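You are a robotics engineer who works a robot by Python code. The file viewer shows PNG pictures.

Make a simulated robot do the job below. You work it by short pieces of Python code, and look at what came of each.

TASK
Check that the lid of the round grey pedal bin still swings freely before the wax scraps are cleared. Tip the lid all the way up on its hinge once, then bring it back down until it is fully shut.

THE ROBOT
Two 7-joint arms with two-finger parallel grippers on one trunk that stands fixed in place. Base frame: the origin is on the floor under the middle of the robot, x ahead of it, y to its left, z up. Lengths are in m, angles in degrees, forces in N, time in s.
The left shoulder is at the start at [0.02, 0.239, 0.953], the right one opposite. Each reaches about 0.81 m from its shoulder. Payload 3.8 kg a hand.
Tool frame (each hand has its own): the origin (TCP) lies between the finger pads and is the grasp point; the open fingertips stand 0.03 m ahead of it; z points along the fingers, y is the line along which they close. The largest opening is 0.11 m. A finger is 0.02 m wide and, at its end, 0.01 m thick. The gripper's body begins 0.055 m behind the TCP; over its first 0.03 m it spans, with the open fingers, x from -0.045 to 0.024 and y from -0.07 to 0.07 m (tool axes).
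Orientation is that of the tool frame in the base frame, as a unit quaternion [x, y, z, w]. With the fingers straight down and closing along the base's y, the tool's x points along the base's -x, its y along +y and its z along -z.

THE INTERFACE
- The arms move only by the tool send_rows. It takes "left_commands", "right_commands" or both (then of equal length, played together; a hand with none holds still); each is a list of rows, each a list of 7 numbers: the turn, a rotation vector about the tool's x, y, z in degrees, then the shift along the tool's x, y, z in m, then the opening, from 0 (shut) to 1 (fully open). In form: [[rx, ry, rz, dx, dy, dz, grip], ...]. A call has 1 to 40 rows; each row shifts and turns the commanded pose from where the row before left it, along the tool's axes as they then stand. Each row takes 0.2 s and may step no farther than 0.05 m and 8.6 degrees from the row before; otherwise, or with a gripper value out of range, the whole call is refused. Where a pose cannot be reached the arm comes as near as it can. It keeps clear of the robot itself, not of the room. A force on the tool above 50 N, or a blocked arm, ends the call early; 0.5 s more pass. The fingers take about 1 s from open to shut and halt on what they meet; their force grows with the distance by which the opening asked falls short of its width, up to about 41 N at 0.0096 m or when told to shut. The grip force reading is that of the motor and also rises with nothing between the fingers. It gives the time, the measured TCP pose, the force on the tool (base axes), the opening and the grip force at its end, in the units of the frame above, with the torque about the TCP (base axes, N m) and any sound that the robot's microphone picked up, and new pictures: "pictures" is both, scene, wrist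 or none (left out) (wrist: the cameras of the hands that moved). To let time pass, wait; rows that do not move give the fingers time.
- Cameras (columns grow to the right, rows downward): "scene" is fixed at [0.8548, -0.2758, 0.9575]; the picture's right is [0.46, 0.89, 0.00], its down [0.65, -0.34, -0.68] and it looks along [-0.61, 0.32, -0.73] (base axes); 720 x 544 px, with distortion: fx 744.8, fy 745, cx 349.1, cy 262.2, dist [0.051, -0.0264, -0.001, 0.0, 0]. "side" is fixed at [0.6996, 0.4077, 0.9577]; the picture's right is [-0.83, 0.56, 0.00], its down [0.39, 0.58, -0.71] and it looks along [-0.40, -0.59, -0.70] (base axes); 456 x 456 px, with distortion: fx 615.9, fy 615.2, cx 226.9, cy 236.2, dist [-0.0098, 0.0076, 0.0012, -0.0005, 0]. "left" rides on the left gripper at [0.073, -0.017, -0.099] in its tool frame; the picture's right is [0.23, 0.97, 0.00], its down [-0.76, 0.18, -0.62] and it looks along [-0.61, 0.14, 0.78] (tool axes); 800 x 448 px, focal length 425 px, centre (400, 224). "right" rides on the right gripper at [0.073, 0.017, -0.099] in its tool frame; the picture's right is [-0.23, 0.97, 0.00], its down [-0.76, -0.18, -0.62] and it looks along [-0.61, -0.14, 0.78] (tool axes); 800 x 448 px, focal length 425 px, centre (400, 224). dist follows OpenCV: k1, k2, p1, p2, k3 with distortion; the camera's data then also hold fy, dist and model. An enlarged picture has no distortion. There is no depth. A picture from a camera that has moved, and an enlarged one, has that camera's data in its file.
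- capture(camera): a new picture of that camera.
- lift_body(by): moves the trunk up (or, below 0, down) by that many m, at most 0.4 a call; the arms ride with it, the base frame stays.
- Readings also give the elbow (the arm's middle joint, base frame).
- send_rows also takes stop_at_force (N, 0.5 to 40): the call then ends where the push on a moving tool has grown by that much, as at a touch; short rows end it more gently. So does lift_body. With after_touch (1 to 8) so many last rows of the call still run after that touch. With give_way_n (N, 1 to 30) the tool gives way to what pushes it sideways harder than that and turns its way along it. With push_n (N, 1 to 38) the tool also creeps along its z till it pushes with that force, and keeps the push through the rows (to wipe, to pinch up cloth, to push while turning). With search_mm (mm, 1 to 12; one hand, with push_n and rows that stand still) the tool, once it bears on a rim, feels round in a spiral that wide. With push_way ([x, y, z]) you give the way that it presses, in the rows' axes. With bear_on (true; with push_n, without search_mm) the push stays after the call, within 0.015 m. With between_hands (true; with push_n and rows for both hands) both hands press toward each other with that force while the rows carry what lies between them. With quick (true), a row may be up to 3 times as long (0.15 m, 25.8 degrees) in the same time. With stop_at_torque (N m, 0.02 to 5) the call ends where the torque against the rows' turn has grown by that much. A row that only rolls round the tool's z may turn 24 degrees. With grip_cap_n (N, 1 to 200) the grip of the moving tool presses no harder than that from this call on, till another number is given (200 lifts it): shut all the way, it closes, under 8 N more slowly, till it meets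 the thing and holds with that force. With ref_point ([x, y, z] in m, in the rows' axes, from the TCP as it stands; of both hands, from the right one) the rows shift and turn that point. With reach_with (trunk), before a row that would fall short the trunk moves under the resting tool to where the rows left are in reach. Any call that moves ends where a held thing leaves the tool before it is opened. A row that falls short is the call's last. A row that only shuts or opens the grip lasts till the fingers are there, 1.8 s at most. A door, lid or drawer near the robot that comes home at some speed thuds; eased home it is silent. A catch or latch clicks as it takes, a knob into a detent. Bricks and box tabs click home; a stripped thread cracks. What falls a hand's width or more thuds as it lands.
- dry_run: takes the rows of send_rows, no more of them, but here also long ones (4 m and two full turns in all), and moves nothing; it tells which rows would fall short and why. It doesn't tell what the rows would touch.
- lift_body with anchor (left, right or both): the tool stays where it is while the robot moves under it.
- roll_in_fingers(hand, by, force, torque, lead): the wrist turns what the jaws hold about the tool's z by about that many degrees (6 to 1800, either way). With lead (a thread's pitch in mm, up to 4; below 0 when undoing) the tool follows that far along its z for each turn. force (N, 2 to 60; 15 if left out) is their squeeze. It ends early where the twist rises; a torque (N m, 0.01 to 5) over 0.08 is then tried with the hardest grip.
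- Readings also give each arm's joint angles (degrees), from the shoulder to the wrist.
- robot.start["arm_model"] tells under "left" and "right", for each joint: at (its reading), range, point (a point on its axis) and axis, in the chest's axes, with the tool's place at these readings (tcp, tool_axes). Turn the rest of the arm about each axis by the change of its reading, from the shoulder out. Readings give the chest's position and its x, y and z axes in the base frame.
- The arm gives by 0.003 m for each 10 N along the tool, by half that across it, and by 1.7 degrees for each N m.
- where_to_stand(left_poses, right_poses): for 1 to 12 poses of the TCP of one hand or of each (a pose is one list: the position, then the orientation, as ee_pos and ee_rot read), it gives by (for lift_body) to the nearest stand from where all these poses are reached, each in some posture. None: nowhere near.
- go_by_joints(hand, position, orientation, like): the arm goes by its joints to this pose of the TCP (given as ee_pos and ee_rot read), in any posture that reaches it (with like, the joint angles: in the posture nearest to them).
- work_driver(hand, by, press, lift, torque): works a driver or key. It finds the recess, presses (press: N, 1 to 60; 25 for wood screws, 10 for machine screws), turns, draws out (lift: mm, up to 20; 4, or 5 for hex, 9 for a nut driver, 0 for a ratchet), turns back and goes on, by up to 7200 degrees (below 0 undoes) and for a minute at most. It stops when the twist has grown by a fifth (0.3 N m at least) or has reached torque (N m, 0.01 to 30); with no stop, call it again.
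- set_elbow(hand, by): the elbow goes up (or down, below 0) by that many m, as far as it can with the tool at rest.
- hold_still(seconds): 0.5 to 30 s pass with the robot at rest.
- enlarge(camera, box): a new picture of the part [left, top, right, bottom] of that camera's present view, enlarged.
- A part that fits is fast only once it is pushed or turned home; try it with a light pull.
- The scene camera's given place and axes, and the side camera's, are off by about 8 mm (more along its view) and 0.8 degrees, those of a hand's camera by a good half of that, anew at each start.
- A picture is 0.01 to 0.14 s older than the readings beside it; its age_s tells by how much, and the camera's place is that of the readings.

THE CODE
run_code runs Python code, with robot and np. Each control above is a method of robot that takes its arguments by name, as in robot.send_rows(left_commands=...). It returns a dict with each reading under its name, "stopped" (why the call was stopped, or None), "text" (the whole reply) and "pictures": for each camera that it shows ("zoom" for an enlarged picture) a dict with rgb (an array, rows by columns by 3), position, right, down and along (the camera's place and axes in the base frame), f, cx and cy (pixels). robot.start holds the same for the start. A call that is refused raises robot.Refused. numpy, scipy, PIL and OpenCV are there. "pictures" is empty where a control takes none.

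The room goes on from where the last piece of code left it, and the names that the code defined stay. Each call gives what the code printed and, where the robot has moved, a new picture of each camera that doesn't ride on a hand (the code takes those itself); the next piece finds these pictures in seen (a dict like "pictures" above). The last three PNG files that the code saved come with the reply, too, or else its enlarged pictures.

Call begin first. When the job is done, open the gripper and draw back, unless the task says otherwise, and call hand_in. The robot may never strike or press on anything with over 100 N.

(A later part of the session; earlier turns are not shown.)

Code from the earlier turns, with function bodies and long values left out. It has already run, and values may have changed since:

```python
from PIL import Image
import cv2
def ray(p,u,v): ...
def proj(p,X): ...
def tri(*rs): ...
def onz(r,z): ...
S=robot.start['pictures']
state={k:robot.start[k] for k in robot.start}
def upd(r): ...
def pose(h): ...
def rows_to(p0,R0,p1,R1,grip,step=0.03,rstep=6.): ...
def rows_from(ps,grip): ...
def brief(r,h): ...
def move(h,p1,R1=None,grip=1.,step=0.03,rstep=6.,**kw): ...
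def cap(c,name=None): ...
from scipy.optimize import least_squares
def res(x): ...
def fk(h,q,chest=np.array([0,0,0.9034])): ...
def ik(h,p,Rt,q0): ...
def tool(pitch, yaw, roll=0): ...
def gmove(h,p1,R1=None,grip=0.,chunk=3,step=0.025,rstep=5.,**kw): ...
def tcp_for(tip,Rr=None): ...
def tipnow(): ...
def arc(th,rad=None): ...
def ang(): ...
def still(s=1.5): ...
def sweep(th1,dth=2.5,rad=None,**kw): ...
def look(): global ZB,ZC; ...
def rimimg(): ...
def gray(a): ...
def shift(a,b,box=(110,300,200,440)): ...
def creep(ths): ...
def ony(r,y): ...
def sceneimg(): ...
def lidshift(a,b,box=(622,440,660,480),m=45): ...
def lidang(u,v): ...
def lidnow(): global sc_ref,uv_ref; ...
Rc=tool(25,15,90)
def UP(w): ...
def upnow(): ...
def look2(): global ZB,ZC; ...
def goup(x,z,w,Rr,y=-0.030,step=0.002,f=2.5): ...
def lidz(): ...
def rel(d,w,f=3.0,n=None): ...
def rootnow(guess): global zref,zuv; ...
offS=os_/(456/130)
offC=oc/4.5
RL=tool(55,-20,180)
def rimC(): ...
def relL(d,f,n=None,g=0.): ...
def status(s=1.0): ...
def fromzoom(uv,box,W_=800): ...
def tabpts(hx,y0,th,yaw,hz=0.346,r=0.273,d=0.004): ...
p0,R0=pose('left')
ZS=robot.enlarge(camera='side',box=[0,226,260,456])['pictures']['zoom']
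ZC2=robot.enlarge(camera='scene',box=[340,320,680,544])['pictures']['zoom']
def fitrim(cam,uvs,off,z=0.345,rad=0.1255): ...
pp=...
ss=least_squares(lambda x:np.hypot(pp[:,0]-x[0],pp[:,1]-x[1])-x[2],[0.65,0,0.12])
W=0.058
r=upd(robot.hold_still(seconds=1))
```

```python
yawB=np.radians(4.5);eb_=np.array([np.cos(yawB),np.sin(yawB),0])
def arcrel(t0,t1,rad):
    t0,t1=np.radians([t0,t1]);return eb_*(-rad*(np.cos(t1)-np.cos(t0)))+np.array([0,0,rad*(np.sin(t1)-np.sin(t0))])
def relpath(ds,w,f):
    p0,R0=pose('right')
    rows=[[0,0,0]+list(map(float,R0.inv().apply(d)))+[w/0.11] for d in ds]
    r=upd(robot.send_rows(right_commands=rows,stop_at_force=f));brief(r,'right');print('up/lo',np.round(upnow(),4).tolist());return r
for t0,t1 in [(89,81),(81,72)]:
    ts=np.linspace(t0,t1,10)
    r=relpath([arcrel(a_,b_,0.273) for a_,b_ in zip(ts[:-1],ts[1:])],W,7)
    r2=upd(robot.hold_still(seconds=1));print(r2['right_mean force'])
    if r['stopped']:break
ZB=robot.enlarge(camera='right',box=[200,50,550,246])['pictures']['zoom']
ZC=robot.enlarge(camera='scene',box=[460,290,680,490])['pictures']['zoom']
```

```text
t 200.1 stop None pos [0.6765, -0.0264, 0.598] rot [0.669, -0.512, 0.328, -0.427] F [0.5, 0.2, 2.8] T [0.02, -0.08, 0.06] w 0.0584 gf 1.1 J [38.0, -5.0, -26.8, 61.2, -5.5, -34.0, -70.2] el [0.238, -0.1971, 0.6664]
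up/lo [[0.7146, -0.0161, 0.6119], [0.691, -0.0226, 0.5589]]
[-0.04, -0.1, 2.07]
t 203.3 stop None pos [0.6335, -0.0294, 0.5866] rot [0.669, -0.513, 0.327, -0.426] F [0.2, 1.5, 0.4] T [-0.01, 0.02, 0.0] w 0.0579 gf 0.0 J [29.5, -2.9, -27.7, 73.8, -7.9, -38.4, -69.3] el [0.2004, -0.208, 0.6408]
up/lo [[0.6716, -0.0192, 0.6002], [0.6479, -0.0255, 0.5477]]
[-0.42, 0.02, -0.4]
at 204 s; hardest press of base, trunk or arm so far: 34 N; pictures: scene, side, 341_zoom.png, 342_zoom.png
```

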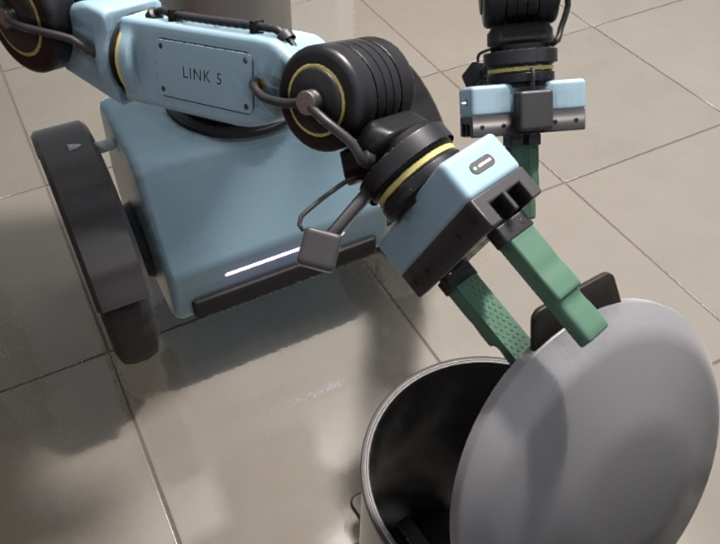

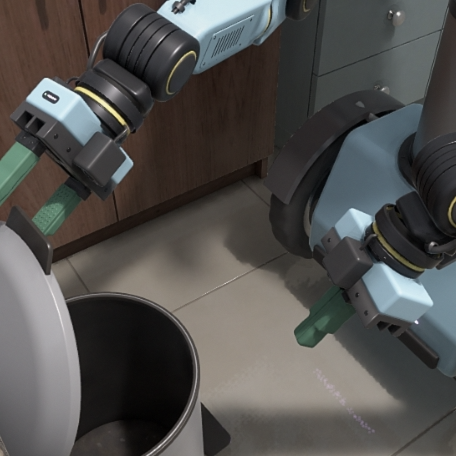

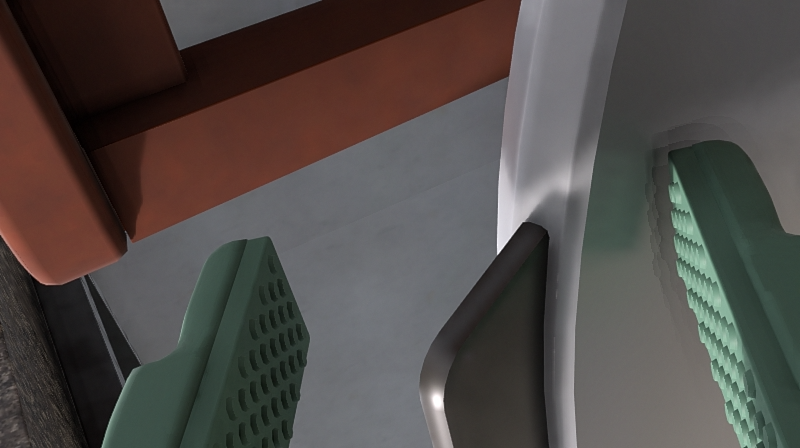

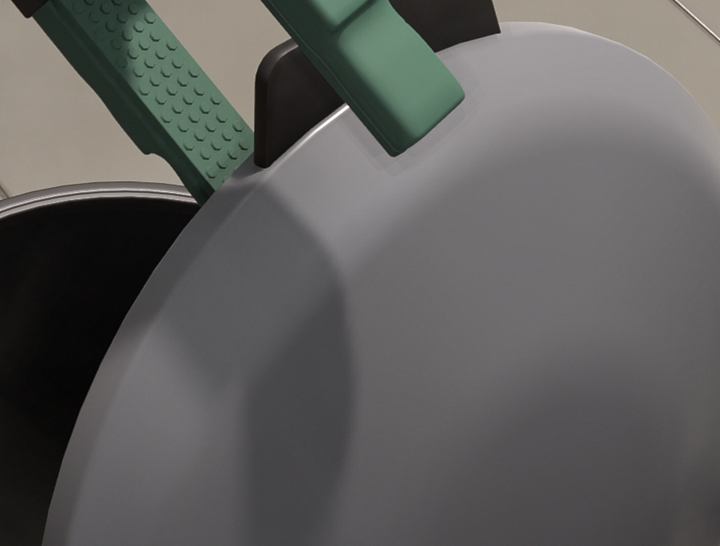

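```python
H2=np.array([0.7412,0.0094,0.351]);RAD2=0.253
def arc2(th,rad=None):
    rad=rad or RAD2;t=np.radians(th);return H2+rad*(-np.cos(t)*eb_+np.array([0,0,np.sin(t)]))
def LO(w):return np.array([0,w/2,0.03])
def lopath(pts,w,f=4,Rr=None):
    Rr=Rr or Rc
    p0,R0=pose('right')
    ps=[(p0,R0)]+[(np.array(q)-Rr.apply(LO(w)),Rr) for q in pts]
    r=upd(robot.send_rows(right_commands=rows_from(ps,w/0.11),stop_at_force=f));brief(r,'right');print('lo',np.round(upnow()[1],4))
    for l in r['text'].split('\n'):
        if any(k in l for k in('sound','hear','short','thud','click')): print(l)
    return r
lo=upnow()[1];tgt=arc2(60)
r=lopath([lo+(tgt-lo)*i/10 for i in range(1,11)],W)
if not r['stopped']:
    r=lopath([arc2(t) for t in np.linspace(58,45,8)],W)
ZB=robot.enlarge(camera='right',box=[330,30,680,226])['pictures']['zoom']
ZS=robot.enlarge(camera='side',box=[0,130,240,370])['pictures']['zoom']
ZC=robot.enlarge(camera='scene',box=[380,200,600,400])['pictures']['zoom']
```

```text
t 206.8 stop None pos [0.6007, -0.0033, 0.6089] rot [0.669, -0.513, 0.327, -0.426] F [0.2, 0.7, 0.8] T [-0.02, -0.01, -0.02] w 0.0582 gf 0.1 J [25.1, -6.1, -27.9, 83.1, -12.3, -45.4, -69.9] el [0.1819, -0.1891, 0.6232]
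lo [6.151e-01 5.000e-04 5.698e-01]
t 210.0 stop None pos [0.5479, -0.0079, 0.5692] rot [0.669, -0.513, 0.327, -0.426] F [-0.6, -1.1, -1.0] T [-0.02, 0.03, 0.02] w 0.0582 gf 0.6 J [14.9, -4.1, -29.5, 90.1, -17.0, -42.8, -67.6] el [0.1274, -0.2014, 0.6]
lo [ 0.5623 -0.0041  0.5301]
at 210 s; hardest press of base, trunk or arm so far: 34 N; pictures: scene, side, 346_zoom.png, 347_zoom.png, 348_zoom.png
```

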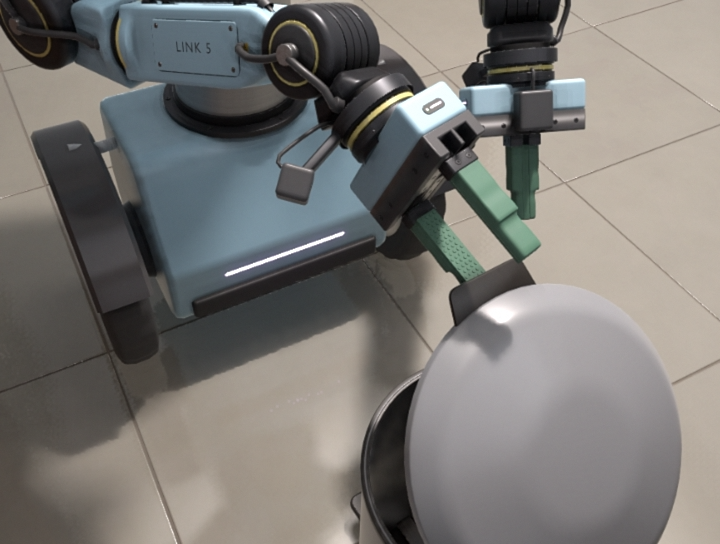

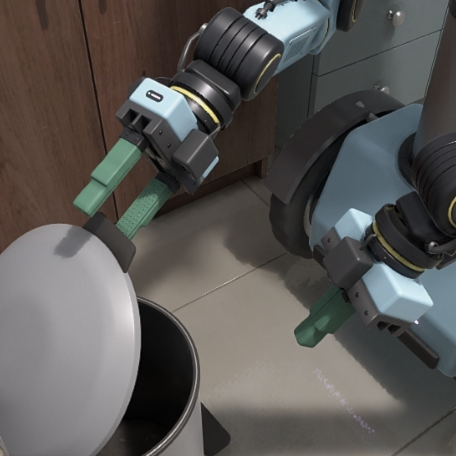

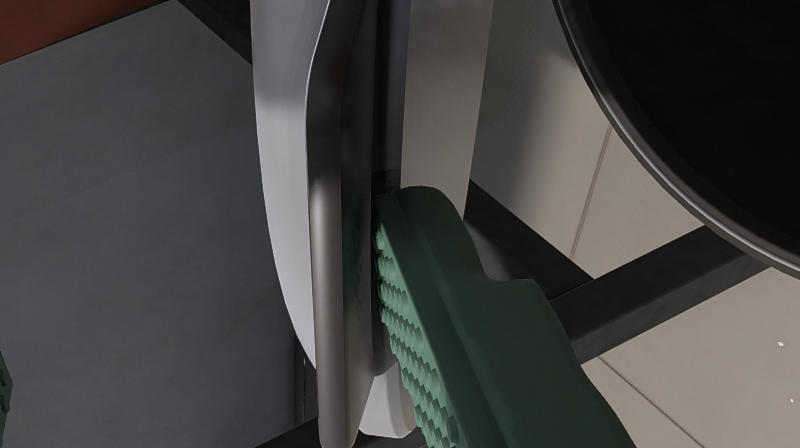

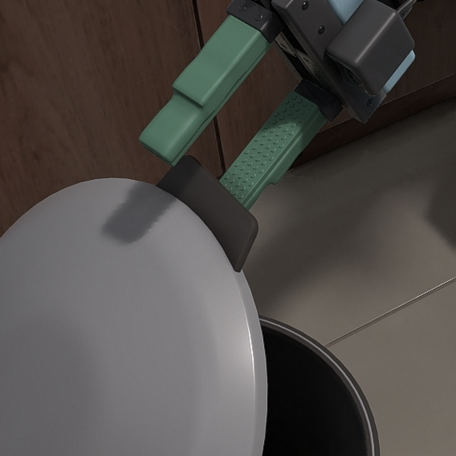

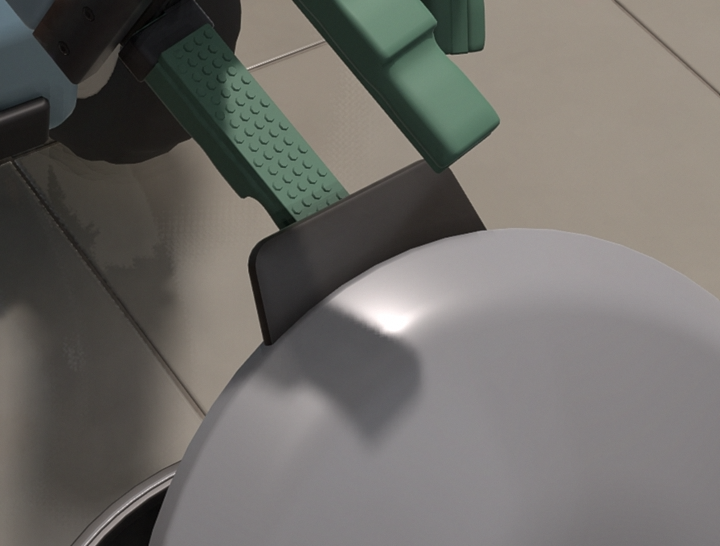

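```python
for t0,t1 in [(45,25),(25,6)]:
    r=lopath([arc2(t) for t in np.linspace(t0,t1,11)[1:]],W)
    if r['stopped'] or abs(r['right_elbow'][1])>0.35:break
ZB=robot.enlarge(camera='right',box=[330,30,680,226])['pictures']['zoom']
ZS=robot.enlarge(camera='side',box=[90,210,270,390])['pictures']['zoom']
ZC=robot.enlarge(camera='scene',box=[330,250,530,420])['pictures']['zoom']
```

```text
t 214.0 stop None pos [0.4985, -0.0137, 0.4967] rot [0.669, -0.513, 0.327, -0.426] F [0.0, -0.3, -0.7] T [0.01, -0.02, -0.01] w 0.0582 gf 0.8 J [4.5, -3.6, -29.1, 88.2, -25.8, -32.0, -62.4] el [0.0692, -0.2058, 0.5847]
lo [ 0.5129 -0.0099  0.4576]
t 217.7 stop None pos [0.4757, -0.0145, 0.4168] rot [0.669, -0.513, 0.328, -0.427] F [1.0, -0.4, -0.1] T [-0.01, -0.04, -0.02] w 0.0582 gf 0.7 J [0.4, -9.0, -21.6, 74.1, -39.6, -15.2, -56.1] el [0.0505, -0.176, 0.588]
lo [ 0.4902 -0.0106  0.3778]
at 218 s; hardest press of base, trunk or arm so far: 34 N; pictures: scene, side, 352_zoom.png, 353_zoom.png, 354_zoom.png
```

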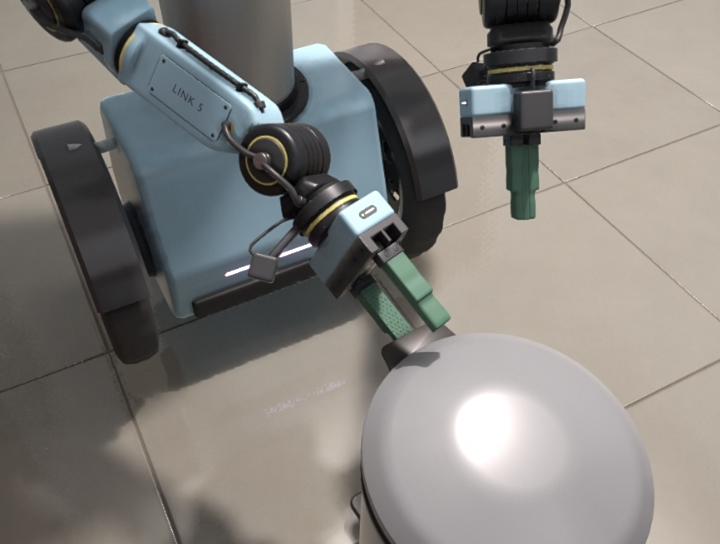

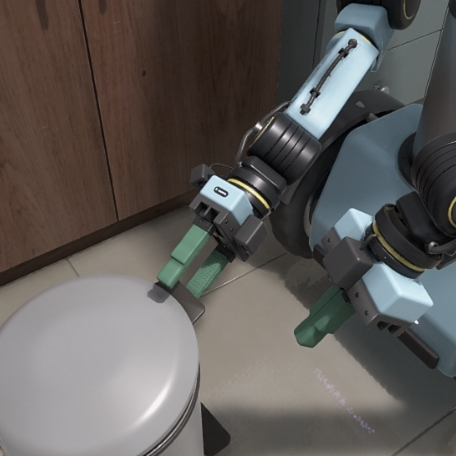

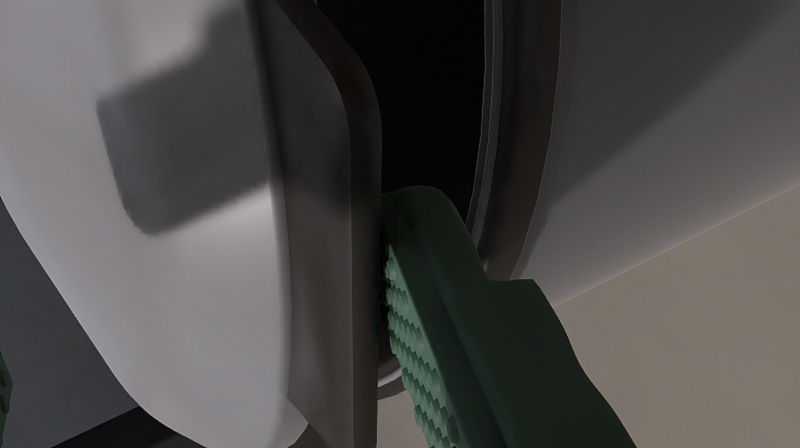

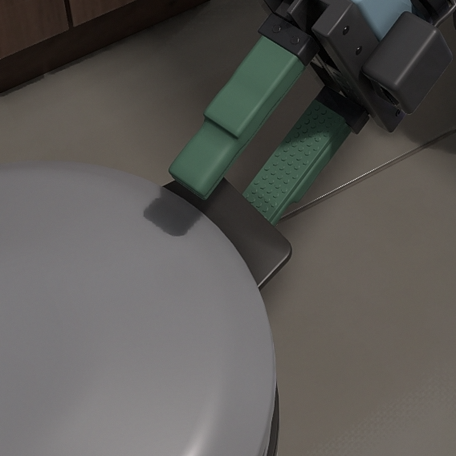

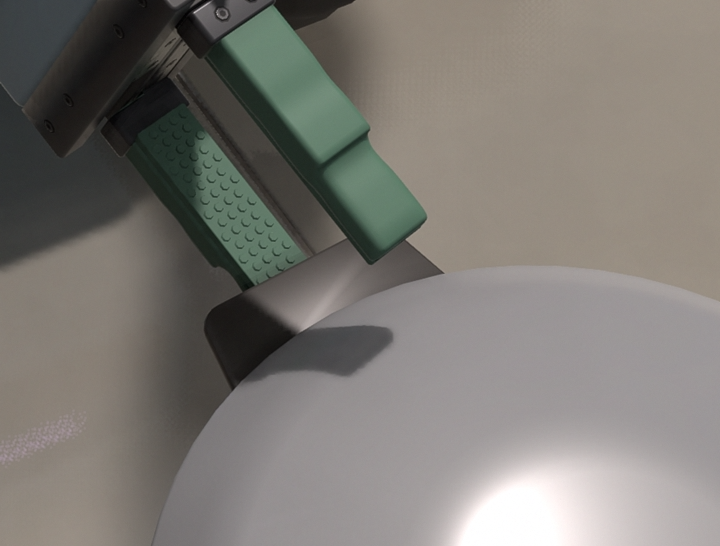

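```python
lo=upnow()[1];tgt=np.array([0.4865,-0.011,0.337])
r=lopath([lo+(tgt-lo)*i/20 for i in range(1,21)],W,f=3)
print(r['text'])
lo=upnow()[1]
r=lopath([lo+np.array([-0.01*i,-0.001*i,0.0]) for i in range(1,5)],W,f=4)
ZB=robot.enlarge(camera='right',box=[250,0,600,196])['pictures']['zoom']
ZS=robot.enlarge(camera='side',box=[60,270,246,456])['pictures']['zoom']
```

```text
t 222.1 stop None pos [0.4748, -0.015, 0.3768] rot [0.669, -0.513, 0.328, -0.427] F [-0.1, 0.2, -0.6] T [0.0, 0.01, 0.04] w 0.0581 gf 0.1 J [1.4, -16.4, -9.1, 62.3, -50.4, -2.8, -56.2] el [0.057, -0.1438, 0.5978]
lo [ 0.4893 -0.0111  0.3378]
heard: thud
time: 222.1
left_ee_pos: [0.4206, 0.1478, 0.4609]
left_ee_rot: [0.169, 0.94, -0.051, 0.293]
left_contact_force: [-0.1, -0.1, 0.3]
left_wrist_torque: [-0.01, 0.01, 0.01]
left_width: 0.0
left_gripper_force: 28.6
left_joint angles: [2.8, 20.1, -28.3, 107.0, 11.6, -65.2, 12.9]
left_elbow: [0.0597, 0.3368, 0.5975]
right_ee_pos: [0.4748, -0.015, 0.3768]
right_ee_rot: [0.669, -0.513, 0.328, -0.427]
right_contact_force: [-0.1, 0.2, -0.6]
right_wrist_torque: [0.0, 0.01, 0.04]
right_width: 0.0581
right_gripper_force: 0.1
right_joint angles: [1.4, -16.4, -9.1, 62.3, -50.4, -2.8, -56.2]
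right_elbow: [0.057, -0.1438, 0.5978]
right joints allow a turn about the tool's z of: [90.0, -220.0]
trunk travel left (down, up): [0.0, 0.57]
chest position: [0.001, -0.0012, 0.9038]
chest axes: [[1.0, 0.0, 0.0], [0.0, 1.0, 0.0], [0.0, 0.0, 1.0]]
heard: thud
hardest press of base, trunk or arm so far: 34 N
stops so far: 1
t 224.2 stop None pos [0.4328, -0.0172, 0.3764] rot [0.667, -0.519, 0.325, -0.424] F [0.6, -0.2, -0.1] T [-0.01, -0.01, 0.01] w 0.0581 gf 0.0 J [-6.1, -15.1, -12.0, 70.4, -49.8, -4.4, -56.0] el [0.0158, -0.1488, 0.5941]
lo [ 0.4469 -0.0133  0.3373]
at 224 s; hardest press of base, trunk or arm so far: 34 N; pictures: scene, side, 358_zoom.png, 359_zoom.png
```

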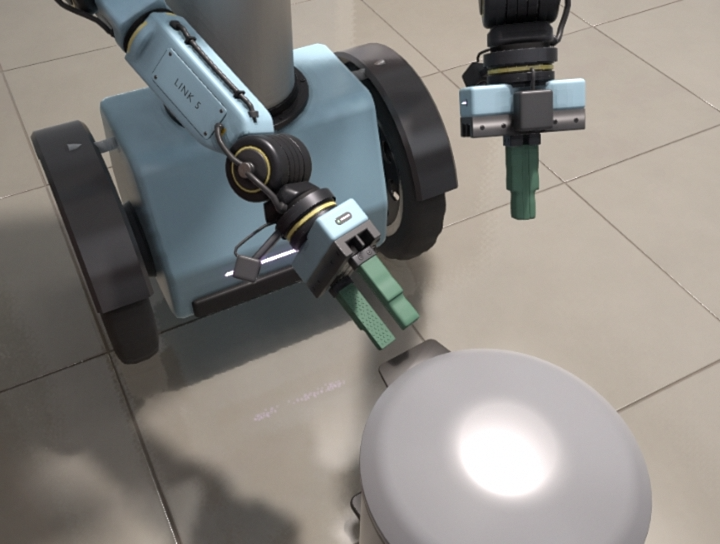

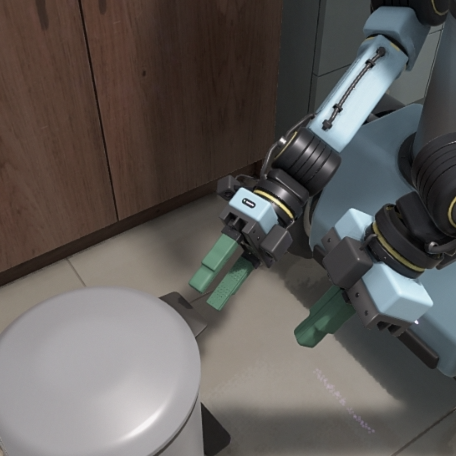

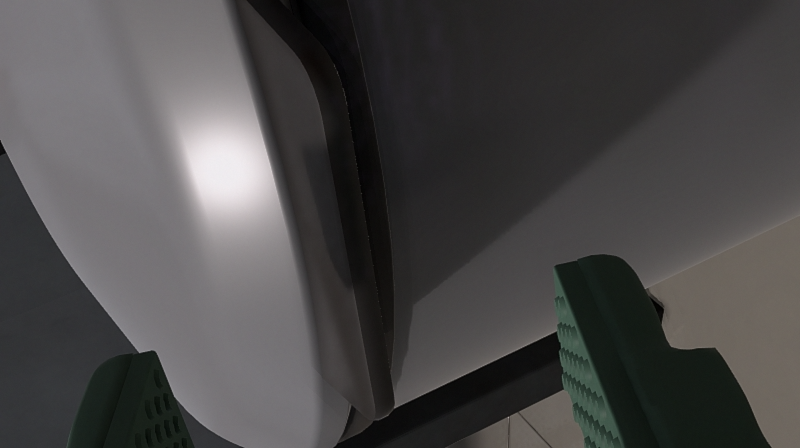

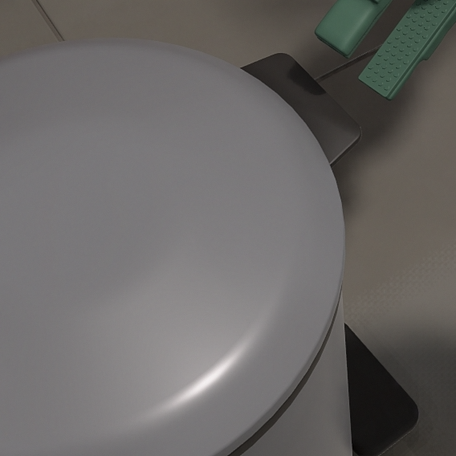

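```python
gmove('right',[0.42,-0.11,0.44],Rc,grip=W/0.11)
RL2=tool(42,-22,180)
az=np.radians(27);u2=np.array([-np.cos(az),np.sin(az),0])
cpt=np.array([0.6215,0.0015,0.318])+0.121*u2
TIPL=np.array([-0.01,0,0.03])   # upper edge of the tip
print(RL2.apply(TIPL),cpt)
pre=cpt+0.025*u2
print(np.round(ik('left',cpt+[0.045,0,0]-RL2.apply(TIPL),RL2,np.array(state['left_joint angles']))[0]))
gmove('left',pre+0.02*u2+[0,0,0.05]-RL2.apply(TIPL),RL2,grip=0.)
gmove('left',pre-RL2.apply(TIPL),RL2,grip=0.,step=0.01,chunk=10,stop_at_force=4)
L1=cap('left','l1')
```

```text
t 226.2 stop None pos [0.421, -0.1112, 0.4392] rot [0.671, -0.511, 0.327, -0.427] F [0.2, -0.2, 0.1] T [0.05, 0.01, -0.02] w 0.0581 gf 0.1 J [-9.0, 12.0, -27.4, 96.8, -26.8, -22.2, -53.4] el [-0.0024, -0.2921, 0.5872]
[ 0.02687503 -0.01085822 -0.01264247] [0.51368821 0.05643285 0.318     ]
[ 23.  -1. -32.  43.   6. -16.   9.]
t 228.0 stop None pos [0.446, 0.0872, 0.3799] rot [0.175, 0.896, -0.077, 0.4] F [-1.1, 0.2, 0.4] T [0.0, 0.02, 0.0] w 0.0 gf 29.0 J [2.9, 9.7, -31.1, 83.0, -0.5, -33.2, 13.6] el [0.0603, 0.2794, 0.5855]
t 230.6 stop None pos [0.4629, 0.0778, 0.3311] rot [0.175, 0.896, -0.077, 0.4] F [1.0, 0.5, 0.2] T [0.0, 0.0, 0.01] w 0.0 gf 29.1 J [8.3, 5.0, -31.2, 65.2, -1.7, -22.6, 13.5] el [0.0921, 0.2512, 0.5902]
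at 231 s; hardest press of base, trunk or arm so far: 34 N; pictures: scene, side, l1.png
```

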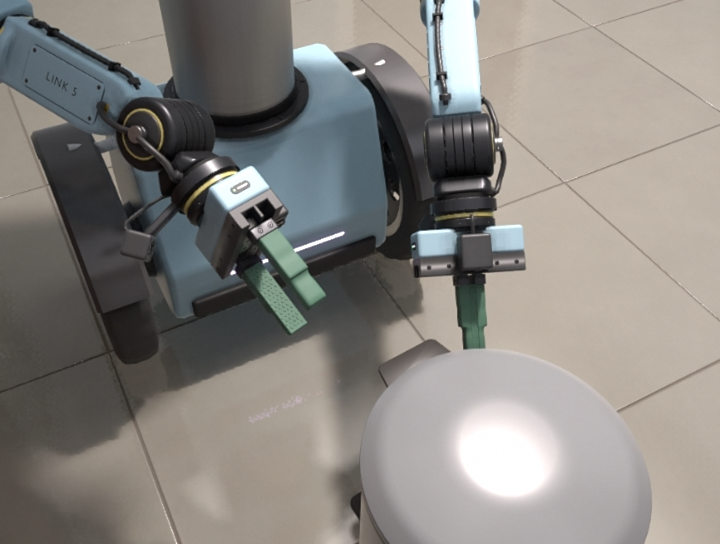

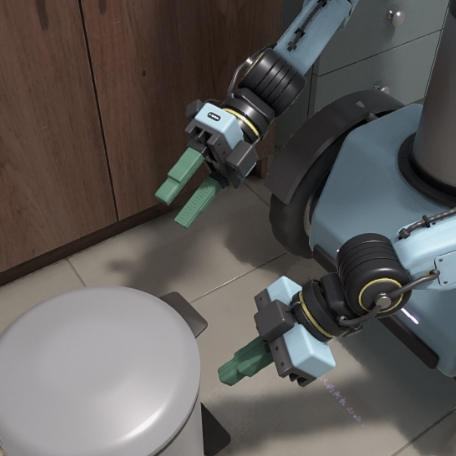

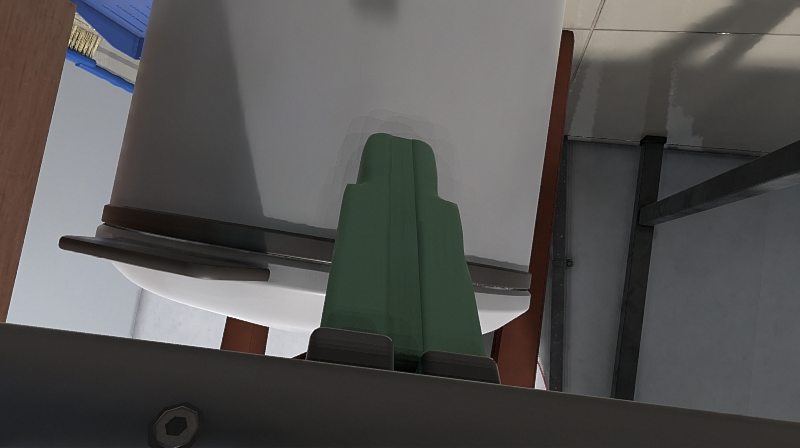

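```python
r=relL(-u2*0.035,3,n=16)
pc=np.array(r['left_ee_pos'])
r=relL([0.022,-0.001,0],12,n=11)
r=status(0.5)
def tabnow():
    im=sceneimg();x0,y0,x1,y1=392,358,480,420
    t=gray(S['scene']['rgb'])[y0:y1,x0:x1];m=45
    c=cv2.matchTemplate(gray(im)[y0-m:y1+m,x0-m:x1+m],t,cv2.TM_CCOEFF_NORMED);_,mx,_,(i,j)=cv2.minMaxLoc(c);return i-m,j-m,round(mx,2)
print(tabnow())
```

```text
t 233.7 stop stopped in row 13 (left hand): the force on the tool changed by as much as was asked; the commanded pose now lies on the row's line, as far along as the tool got pos [0.4871, 0.0692, 0.3327] rot [0.175, 0.897, -0.076, 0.399] F [-0.8, 0.5, -0.1] T [0.03, 0.0, -0.01] w 0.0 gf 29.4 J [12.9, 2.7, -31.6, 58.9, -1.0, -21.4, 13.2] el [0.12, 0.2375, 0.5942]
t 236.6 stop stopped in row 11 (left hand): the force on the tool changed by as much as was asked; the commanded pose now lies on the row's line, as far along as the tool got pos [0.5055, 0.0689, 0.3332] rot [0.176, 0.897, -0.077, 0.399] F [0.2, 0.0, -0.3] T [-0.03, -0.02, -0.04] w 0.0 gf 29.4 J [16.7, 1.9, -32.4, 53.7, 0.9, -19.8, 12.7] el [0.1369, 0.2301, 0.6021]
FL [0.0, 0.4, -0.2] FR [-0.1, 0.2, 0.3] L [0.5051, 0.0688, 0.3331] up [ 0.4591 -0.1005  0.4528]
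(-10, -13, 0.87)
at 237 s; hardest press of base, trunk or arm so far: 34 N; pictures: scene, side
```

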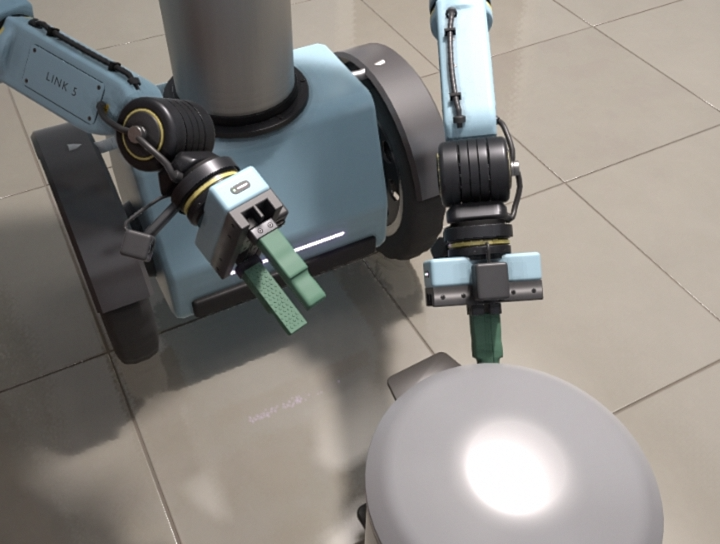

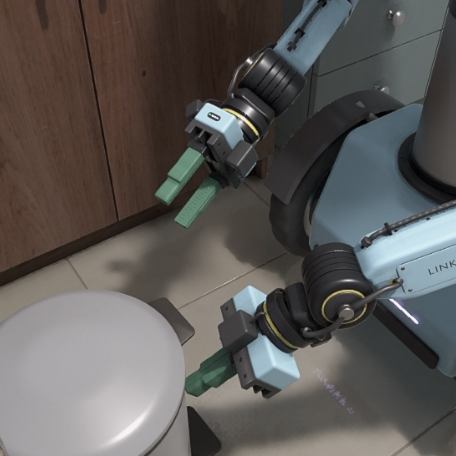

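```python
r=relL([0.020,-0.002,0],15,n=14)
r=status(0.5);print(tabnow())
r=relL([-0.03,0.012,0.005],8,n=6)
r=status(0.5);print(tabnow())
im=sceneimg();sd=rimimg()
Image.fromarray((0.5*im+0.5*S['scene']['rgb']).astype(np.uint8)[300:,300:]).resize((840,488)).save('ov1.png')
Image.fromarray((0.5*sd+0.5*S['side']['rgb']).astype(np.uint8)[256:,:260]).resize((780,600)).save('ov2.png')
```

```text
t 240.2 stop None pos [0.5228, 0.0659, 0.3327] rot [0.177, 0.897, -0.077, 0.398] F [-7.2, 1.8, 2.4] T [0.01, 0.03, -0.11] w 0.0 gf 29.3 J [20.4, 0.8, -33.4, 48.2, 3.0, -18.1, 12.1] el [0.1561, 0.2279, 0.6094]
FL [-6.9, 2.8, 2.8] FR [-0.8, 0.1, 1.1] L [0.5228, 0.0659, 0.3327] up [ 0.459  -0.1004  0.4529]
(-5, -2, 0.91)
t 242.4 stop None pos [0.492, 0.0781, 0.3405] rot [0.174, 0.897, -0.076, 0.4] F [0.1, 0.3, 0.1] T [-0.01, 0.03, -0.01] w 0.0 gf 29.4 J [13.3, 4.5, -32.3, 60.8, 1.5, -22.6, 12.5] el [0.119, 0.2483, 0.5969]
FL [-0.3, -0.2, 0.3] FR [0.0, -0.1, 0.1] L [0.4921, 0.0783, 0.3402] up [ 0.4591 -0.1004  0.4528]
(-5, -2, 0.89)
at 243 s; hardest press of base, trunk or arm so far: 34 N; pictures: scene, side, ov1.png, ov2.png
```

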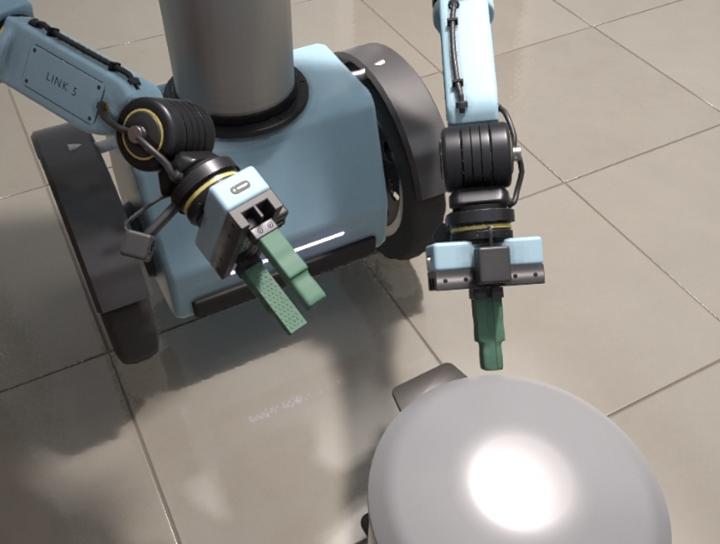

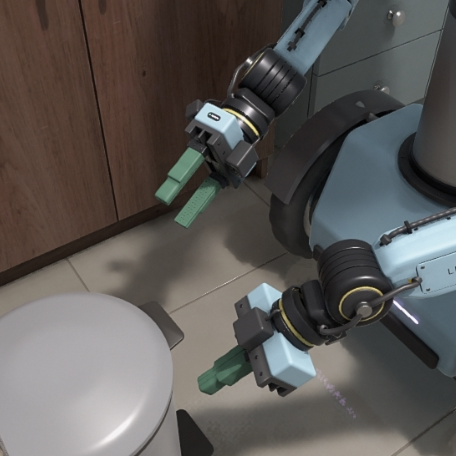

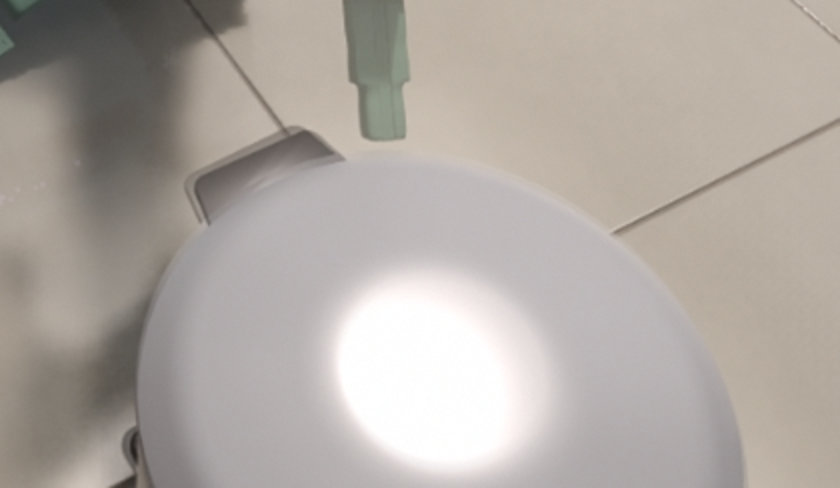

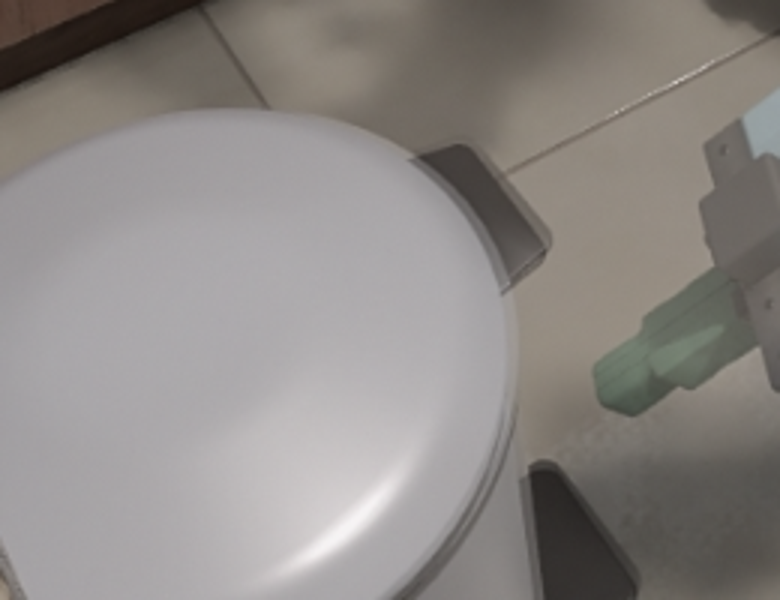

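```python
ZL=robot.enlarge(camera='left',box=[60,130,600,340])['pictures']['zoom'];Image.fromarray(ZL['rgb']).save('zl.png')
gmove('left',[0.42,0.13,0.45],tool(60,-20,180),grip=0.)
RI=tool(45,-85,180)
qq,e,er=ik('left',np.array([0.40,0.10,0.55]),RI,np.array(state['left_joint angles']));print(np.round(qq),e,er,fk('left',qq)[2][3])
gmove('left',[0.40,0.10,0.55],RI,grip=1.)
L1=cap('left','l1')
```

```text
t 245.2 stop None pos [0.4174, 0.1296, 0.4447] rot [0.167, 0.951, -0.05, 0.254] F [-0.2, 0.4, 0.6] T [0.02, -0.05, -0.03] w 0.0 gf 28.7 J [5.0, 17.0, -30.3, 102.9, 11.2, -68.8, 13.5] el [0.0723, 0.3171, 0.5929]
[ 15.  24. -24. 104.  66. -81. -54.] 0.000410830136900433 0.0003803265846529455 [0.12420584 0.35940036 0.62159339]
t 247.4 stop None pos [0.4164, 0.1183, 0.4913] rot [0.38, 0.871, -0.143, 0.277] F [0.8, 0.0, -1.2] T [0.03, -0.02, -0.01] w 0.1098 gf 0.1 J [11.0, 27.9, -33.3, 107.0, 38.5, -64.3, -10.9] el [0.1008, 0.3759, 0.6212]
Traceback (most recent call last):
  File "code58", line 6, in <module>
    gmove('left',[0.40,0.10,0.55],RI,grip=1.)
    ~~~~~^^^^^^^^^^^^^^^^^^^^^^^^^^^^^^^^^^^^
  File "code12", line 9, in gmove
    brief(r,h);raise RuntimeError('halt')
               ^^^^^^^^^^^^^^^^^^^^^^^^^^
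RuntimeError: halt
at 247 s; hardest press of base, trunk or arm so far: 34 N; pictures: scene, side, zl.png
```

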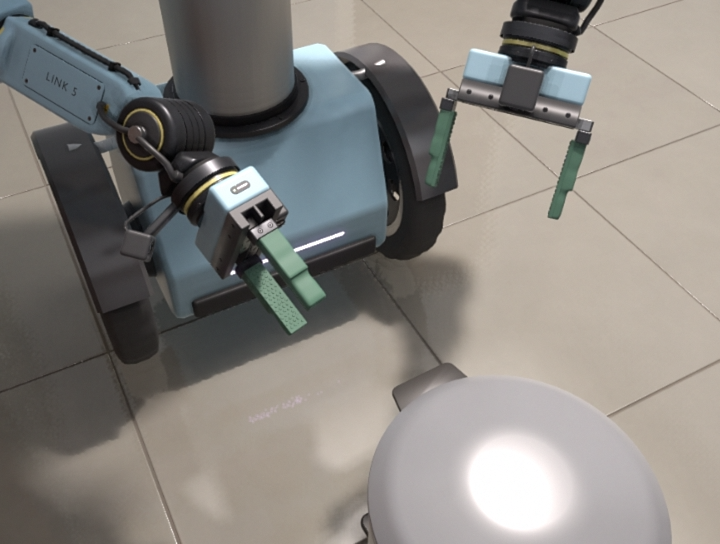

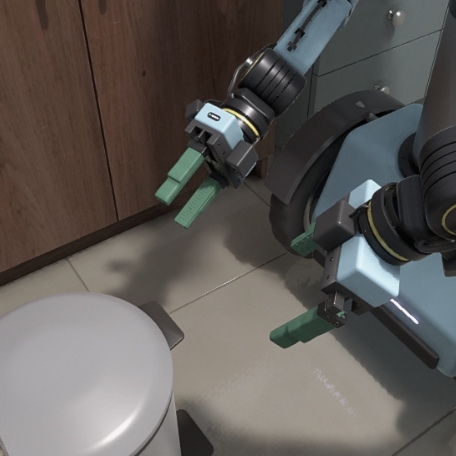

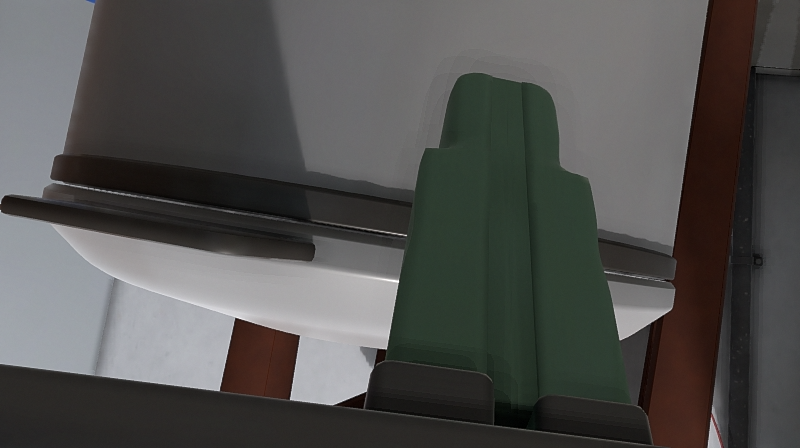

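```python
r=upd(robot.set_elbow(hand='left',by=-0.03));brief(r,'left')
try:
    gmove('left',[0.40,0.04,0.55],RI,grip=1.,chunk=2)
except RuntimeError: pass
L1=cap('left','l1')
print(L1['position'],L1['along'])
```

```text
t 248.3 stop None pos [0.4163, 0.1184, 0.4913] rot [0.379, 0.871, -0.144, 0.277] F [0.0, -0.3, 1.0] T [0.03, -0.01, -0.01] w 0.1098 gf 0.0 J [4.7, 16.2, -20.1, 107.0, 33.6, -72.6, -23.1] el [0.0712, 0.3204, 0.594]
t 251.5 stop None pos [0.3981, 0.0382, 0.5524] rot [0.623, 0.681, -0.26, 0.283] F [0.1, -0.8, 1.0] T [-0.03, -0.01, -0.01] w 0.1098 gf 0.0 J [16.9, 16.6, -28.0, 103.3, 58.5, -80.4, -49.3] el [0.1343, 0.3179, 0.6101]
[0.3706 0.1575 0.5701] [ 0.2269 -0.966  -0.1238]
at 251 s; hardest press of base, trunk or arm so far: 34 N; pictures: scene, side, l1.png
```

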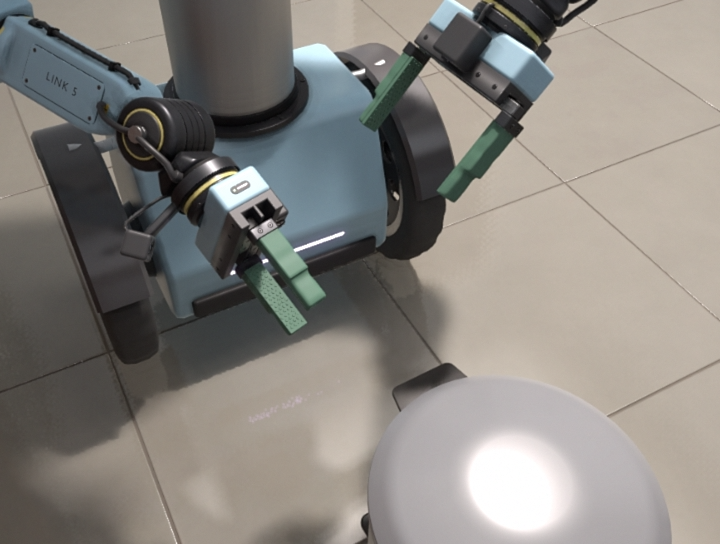

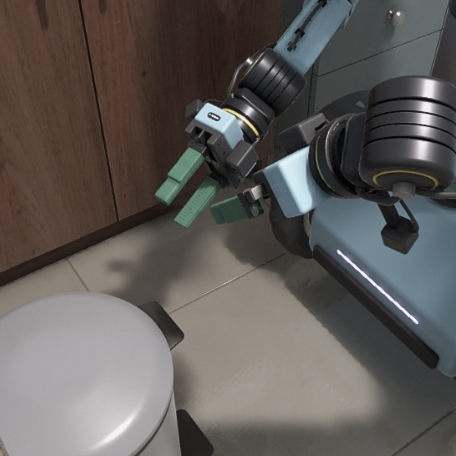

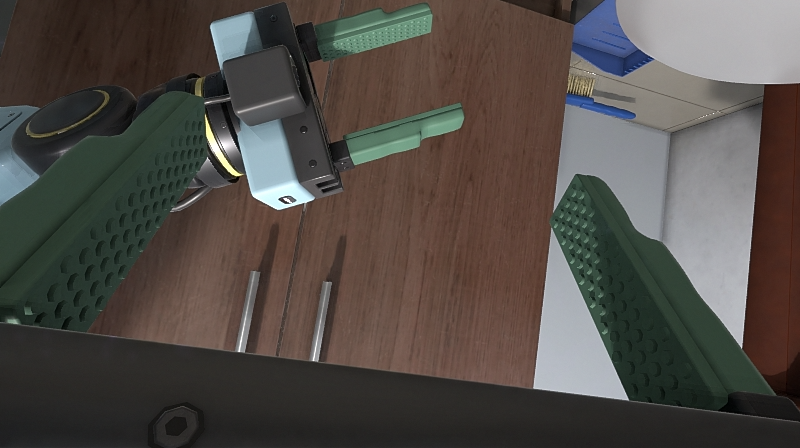

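```python
try:
    gmove('left',[0.38,0.13,0.50],tool(75,-15,180),grip=1.,chunk=2)
except RuntimeError: pass
r=upd(robot.send_rows(right_commands=[[0,0,0,0,0,-0.01,1.]]*2));brief(r,'right')
if not r['stopped']:
    r=upd(robot.lift_body(by=0.05,stop_at_force=10))
r=upd(robot.hold_still(seconds=2));print(r['text']);print(tabnow())
```

```text
t 257.8 stop None pos [0.3815, 0.1305, 0.4981] rot [0.131, 0.983, -0.018, 0.13] F [1.0, 0.1, 0.1] T [0.03, 0.03, -0.01] w 0.1098 gf 0.0 J [6.6, 9.2, -25.2, 112.0, 8.4, -99.1, 13.1] el [0.0836, 0.2775, 0.5891]
t 258.6 stop None pos [0.4035, -0.1156, 0.4494] rot [0.671, -0.511, 0.327, -0.427] F [0.7, 0.7, 0.1] T [-0.03, 0.01, 0.01] w 0.1096 gf 0.1 J [-12.0, 13.4, -27.3, 101.1, -26.9, -23.4, -53.4] el [-0.0206, -0.3013, 0.588]
time: 264.2
left_ee_pos: [0.3811, 0.1299, 0.549]
left_ee_rot: [0.132, 0.983, -0.017, 0.13]
left_contact_force: [-0.2, 0.6, 0.4]
left_mean force: [-0.15, 0.2, 0.0]
left_wrist_torque: [-0.05, -0.01, 0.0]
left_width: 0.1098
left_gripper_force: 0.0
left_joint angles: [6.5, 8.7, -24.8, 112.2, 8.1, -99.4, 12.5]
left_elbow: [0.0825, 0.2772, 0.6365]
right_ee_pos: [0.4036, -0.1159, 0.499]
right_ee_rot: [0.671, -0.511, 0.327, -0.427]
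right_contact_force: [-0.3, 1.0, -0.6]
right_mean force: [0.14, 0.11, -0.03]
right_wrist_torque: [0.02, 0.0, 0.0]
right_width: 0.1096
right_gripper_force: 0.0
right_joint angles: [-12.0, 13.5, -27.4, 101.4, -26.8, -23.6, -53.5]
right_elbow: [-0.0201, -0.3, 0.638]
trunk travel left (down, up): [-0.05, 0.52]
chest position: [-0.0012, -0.0, 0.9519]
chest axes: [[1.0, 0.0, 0.0], [0.0, 1.0, 0.0], [0.0, 0.0, 1.0]]
hardest press of base, trunk or arm so far: 34 N
stops so far: 1
(-5, -2, 0.98)
at 264 s; hardest press of base, trunk or arm so far: 34 N; pictures: scene, side
```

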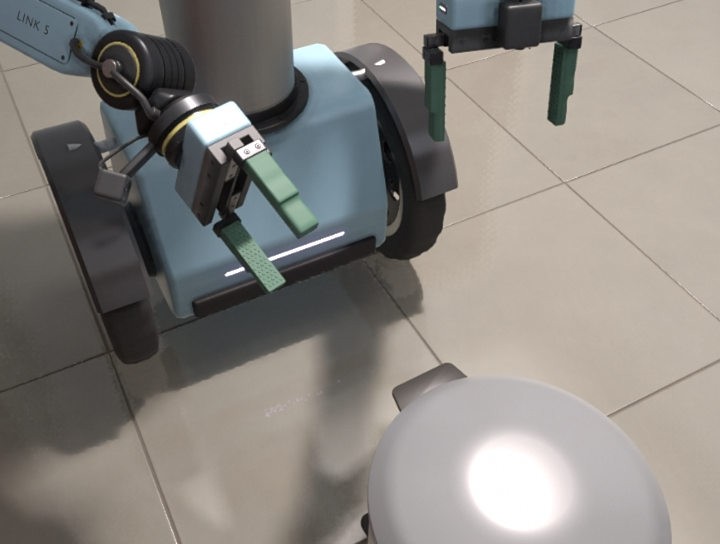

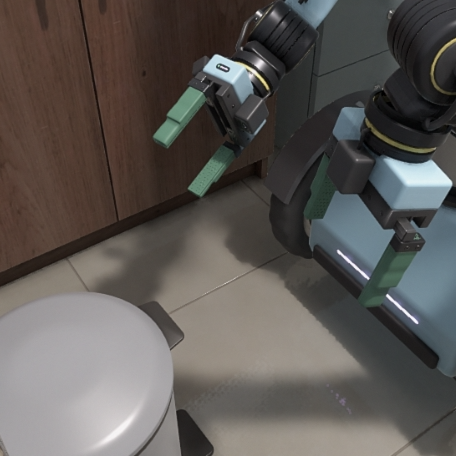

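Request:
hand_in()

```text
Handed in.
```

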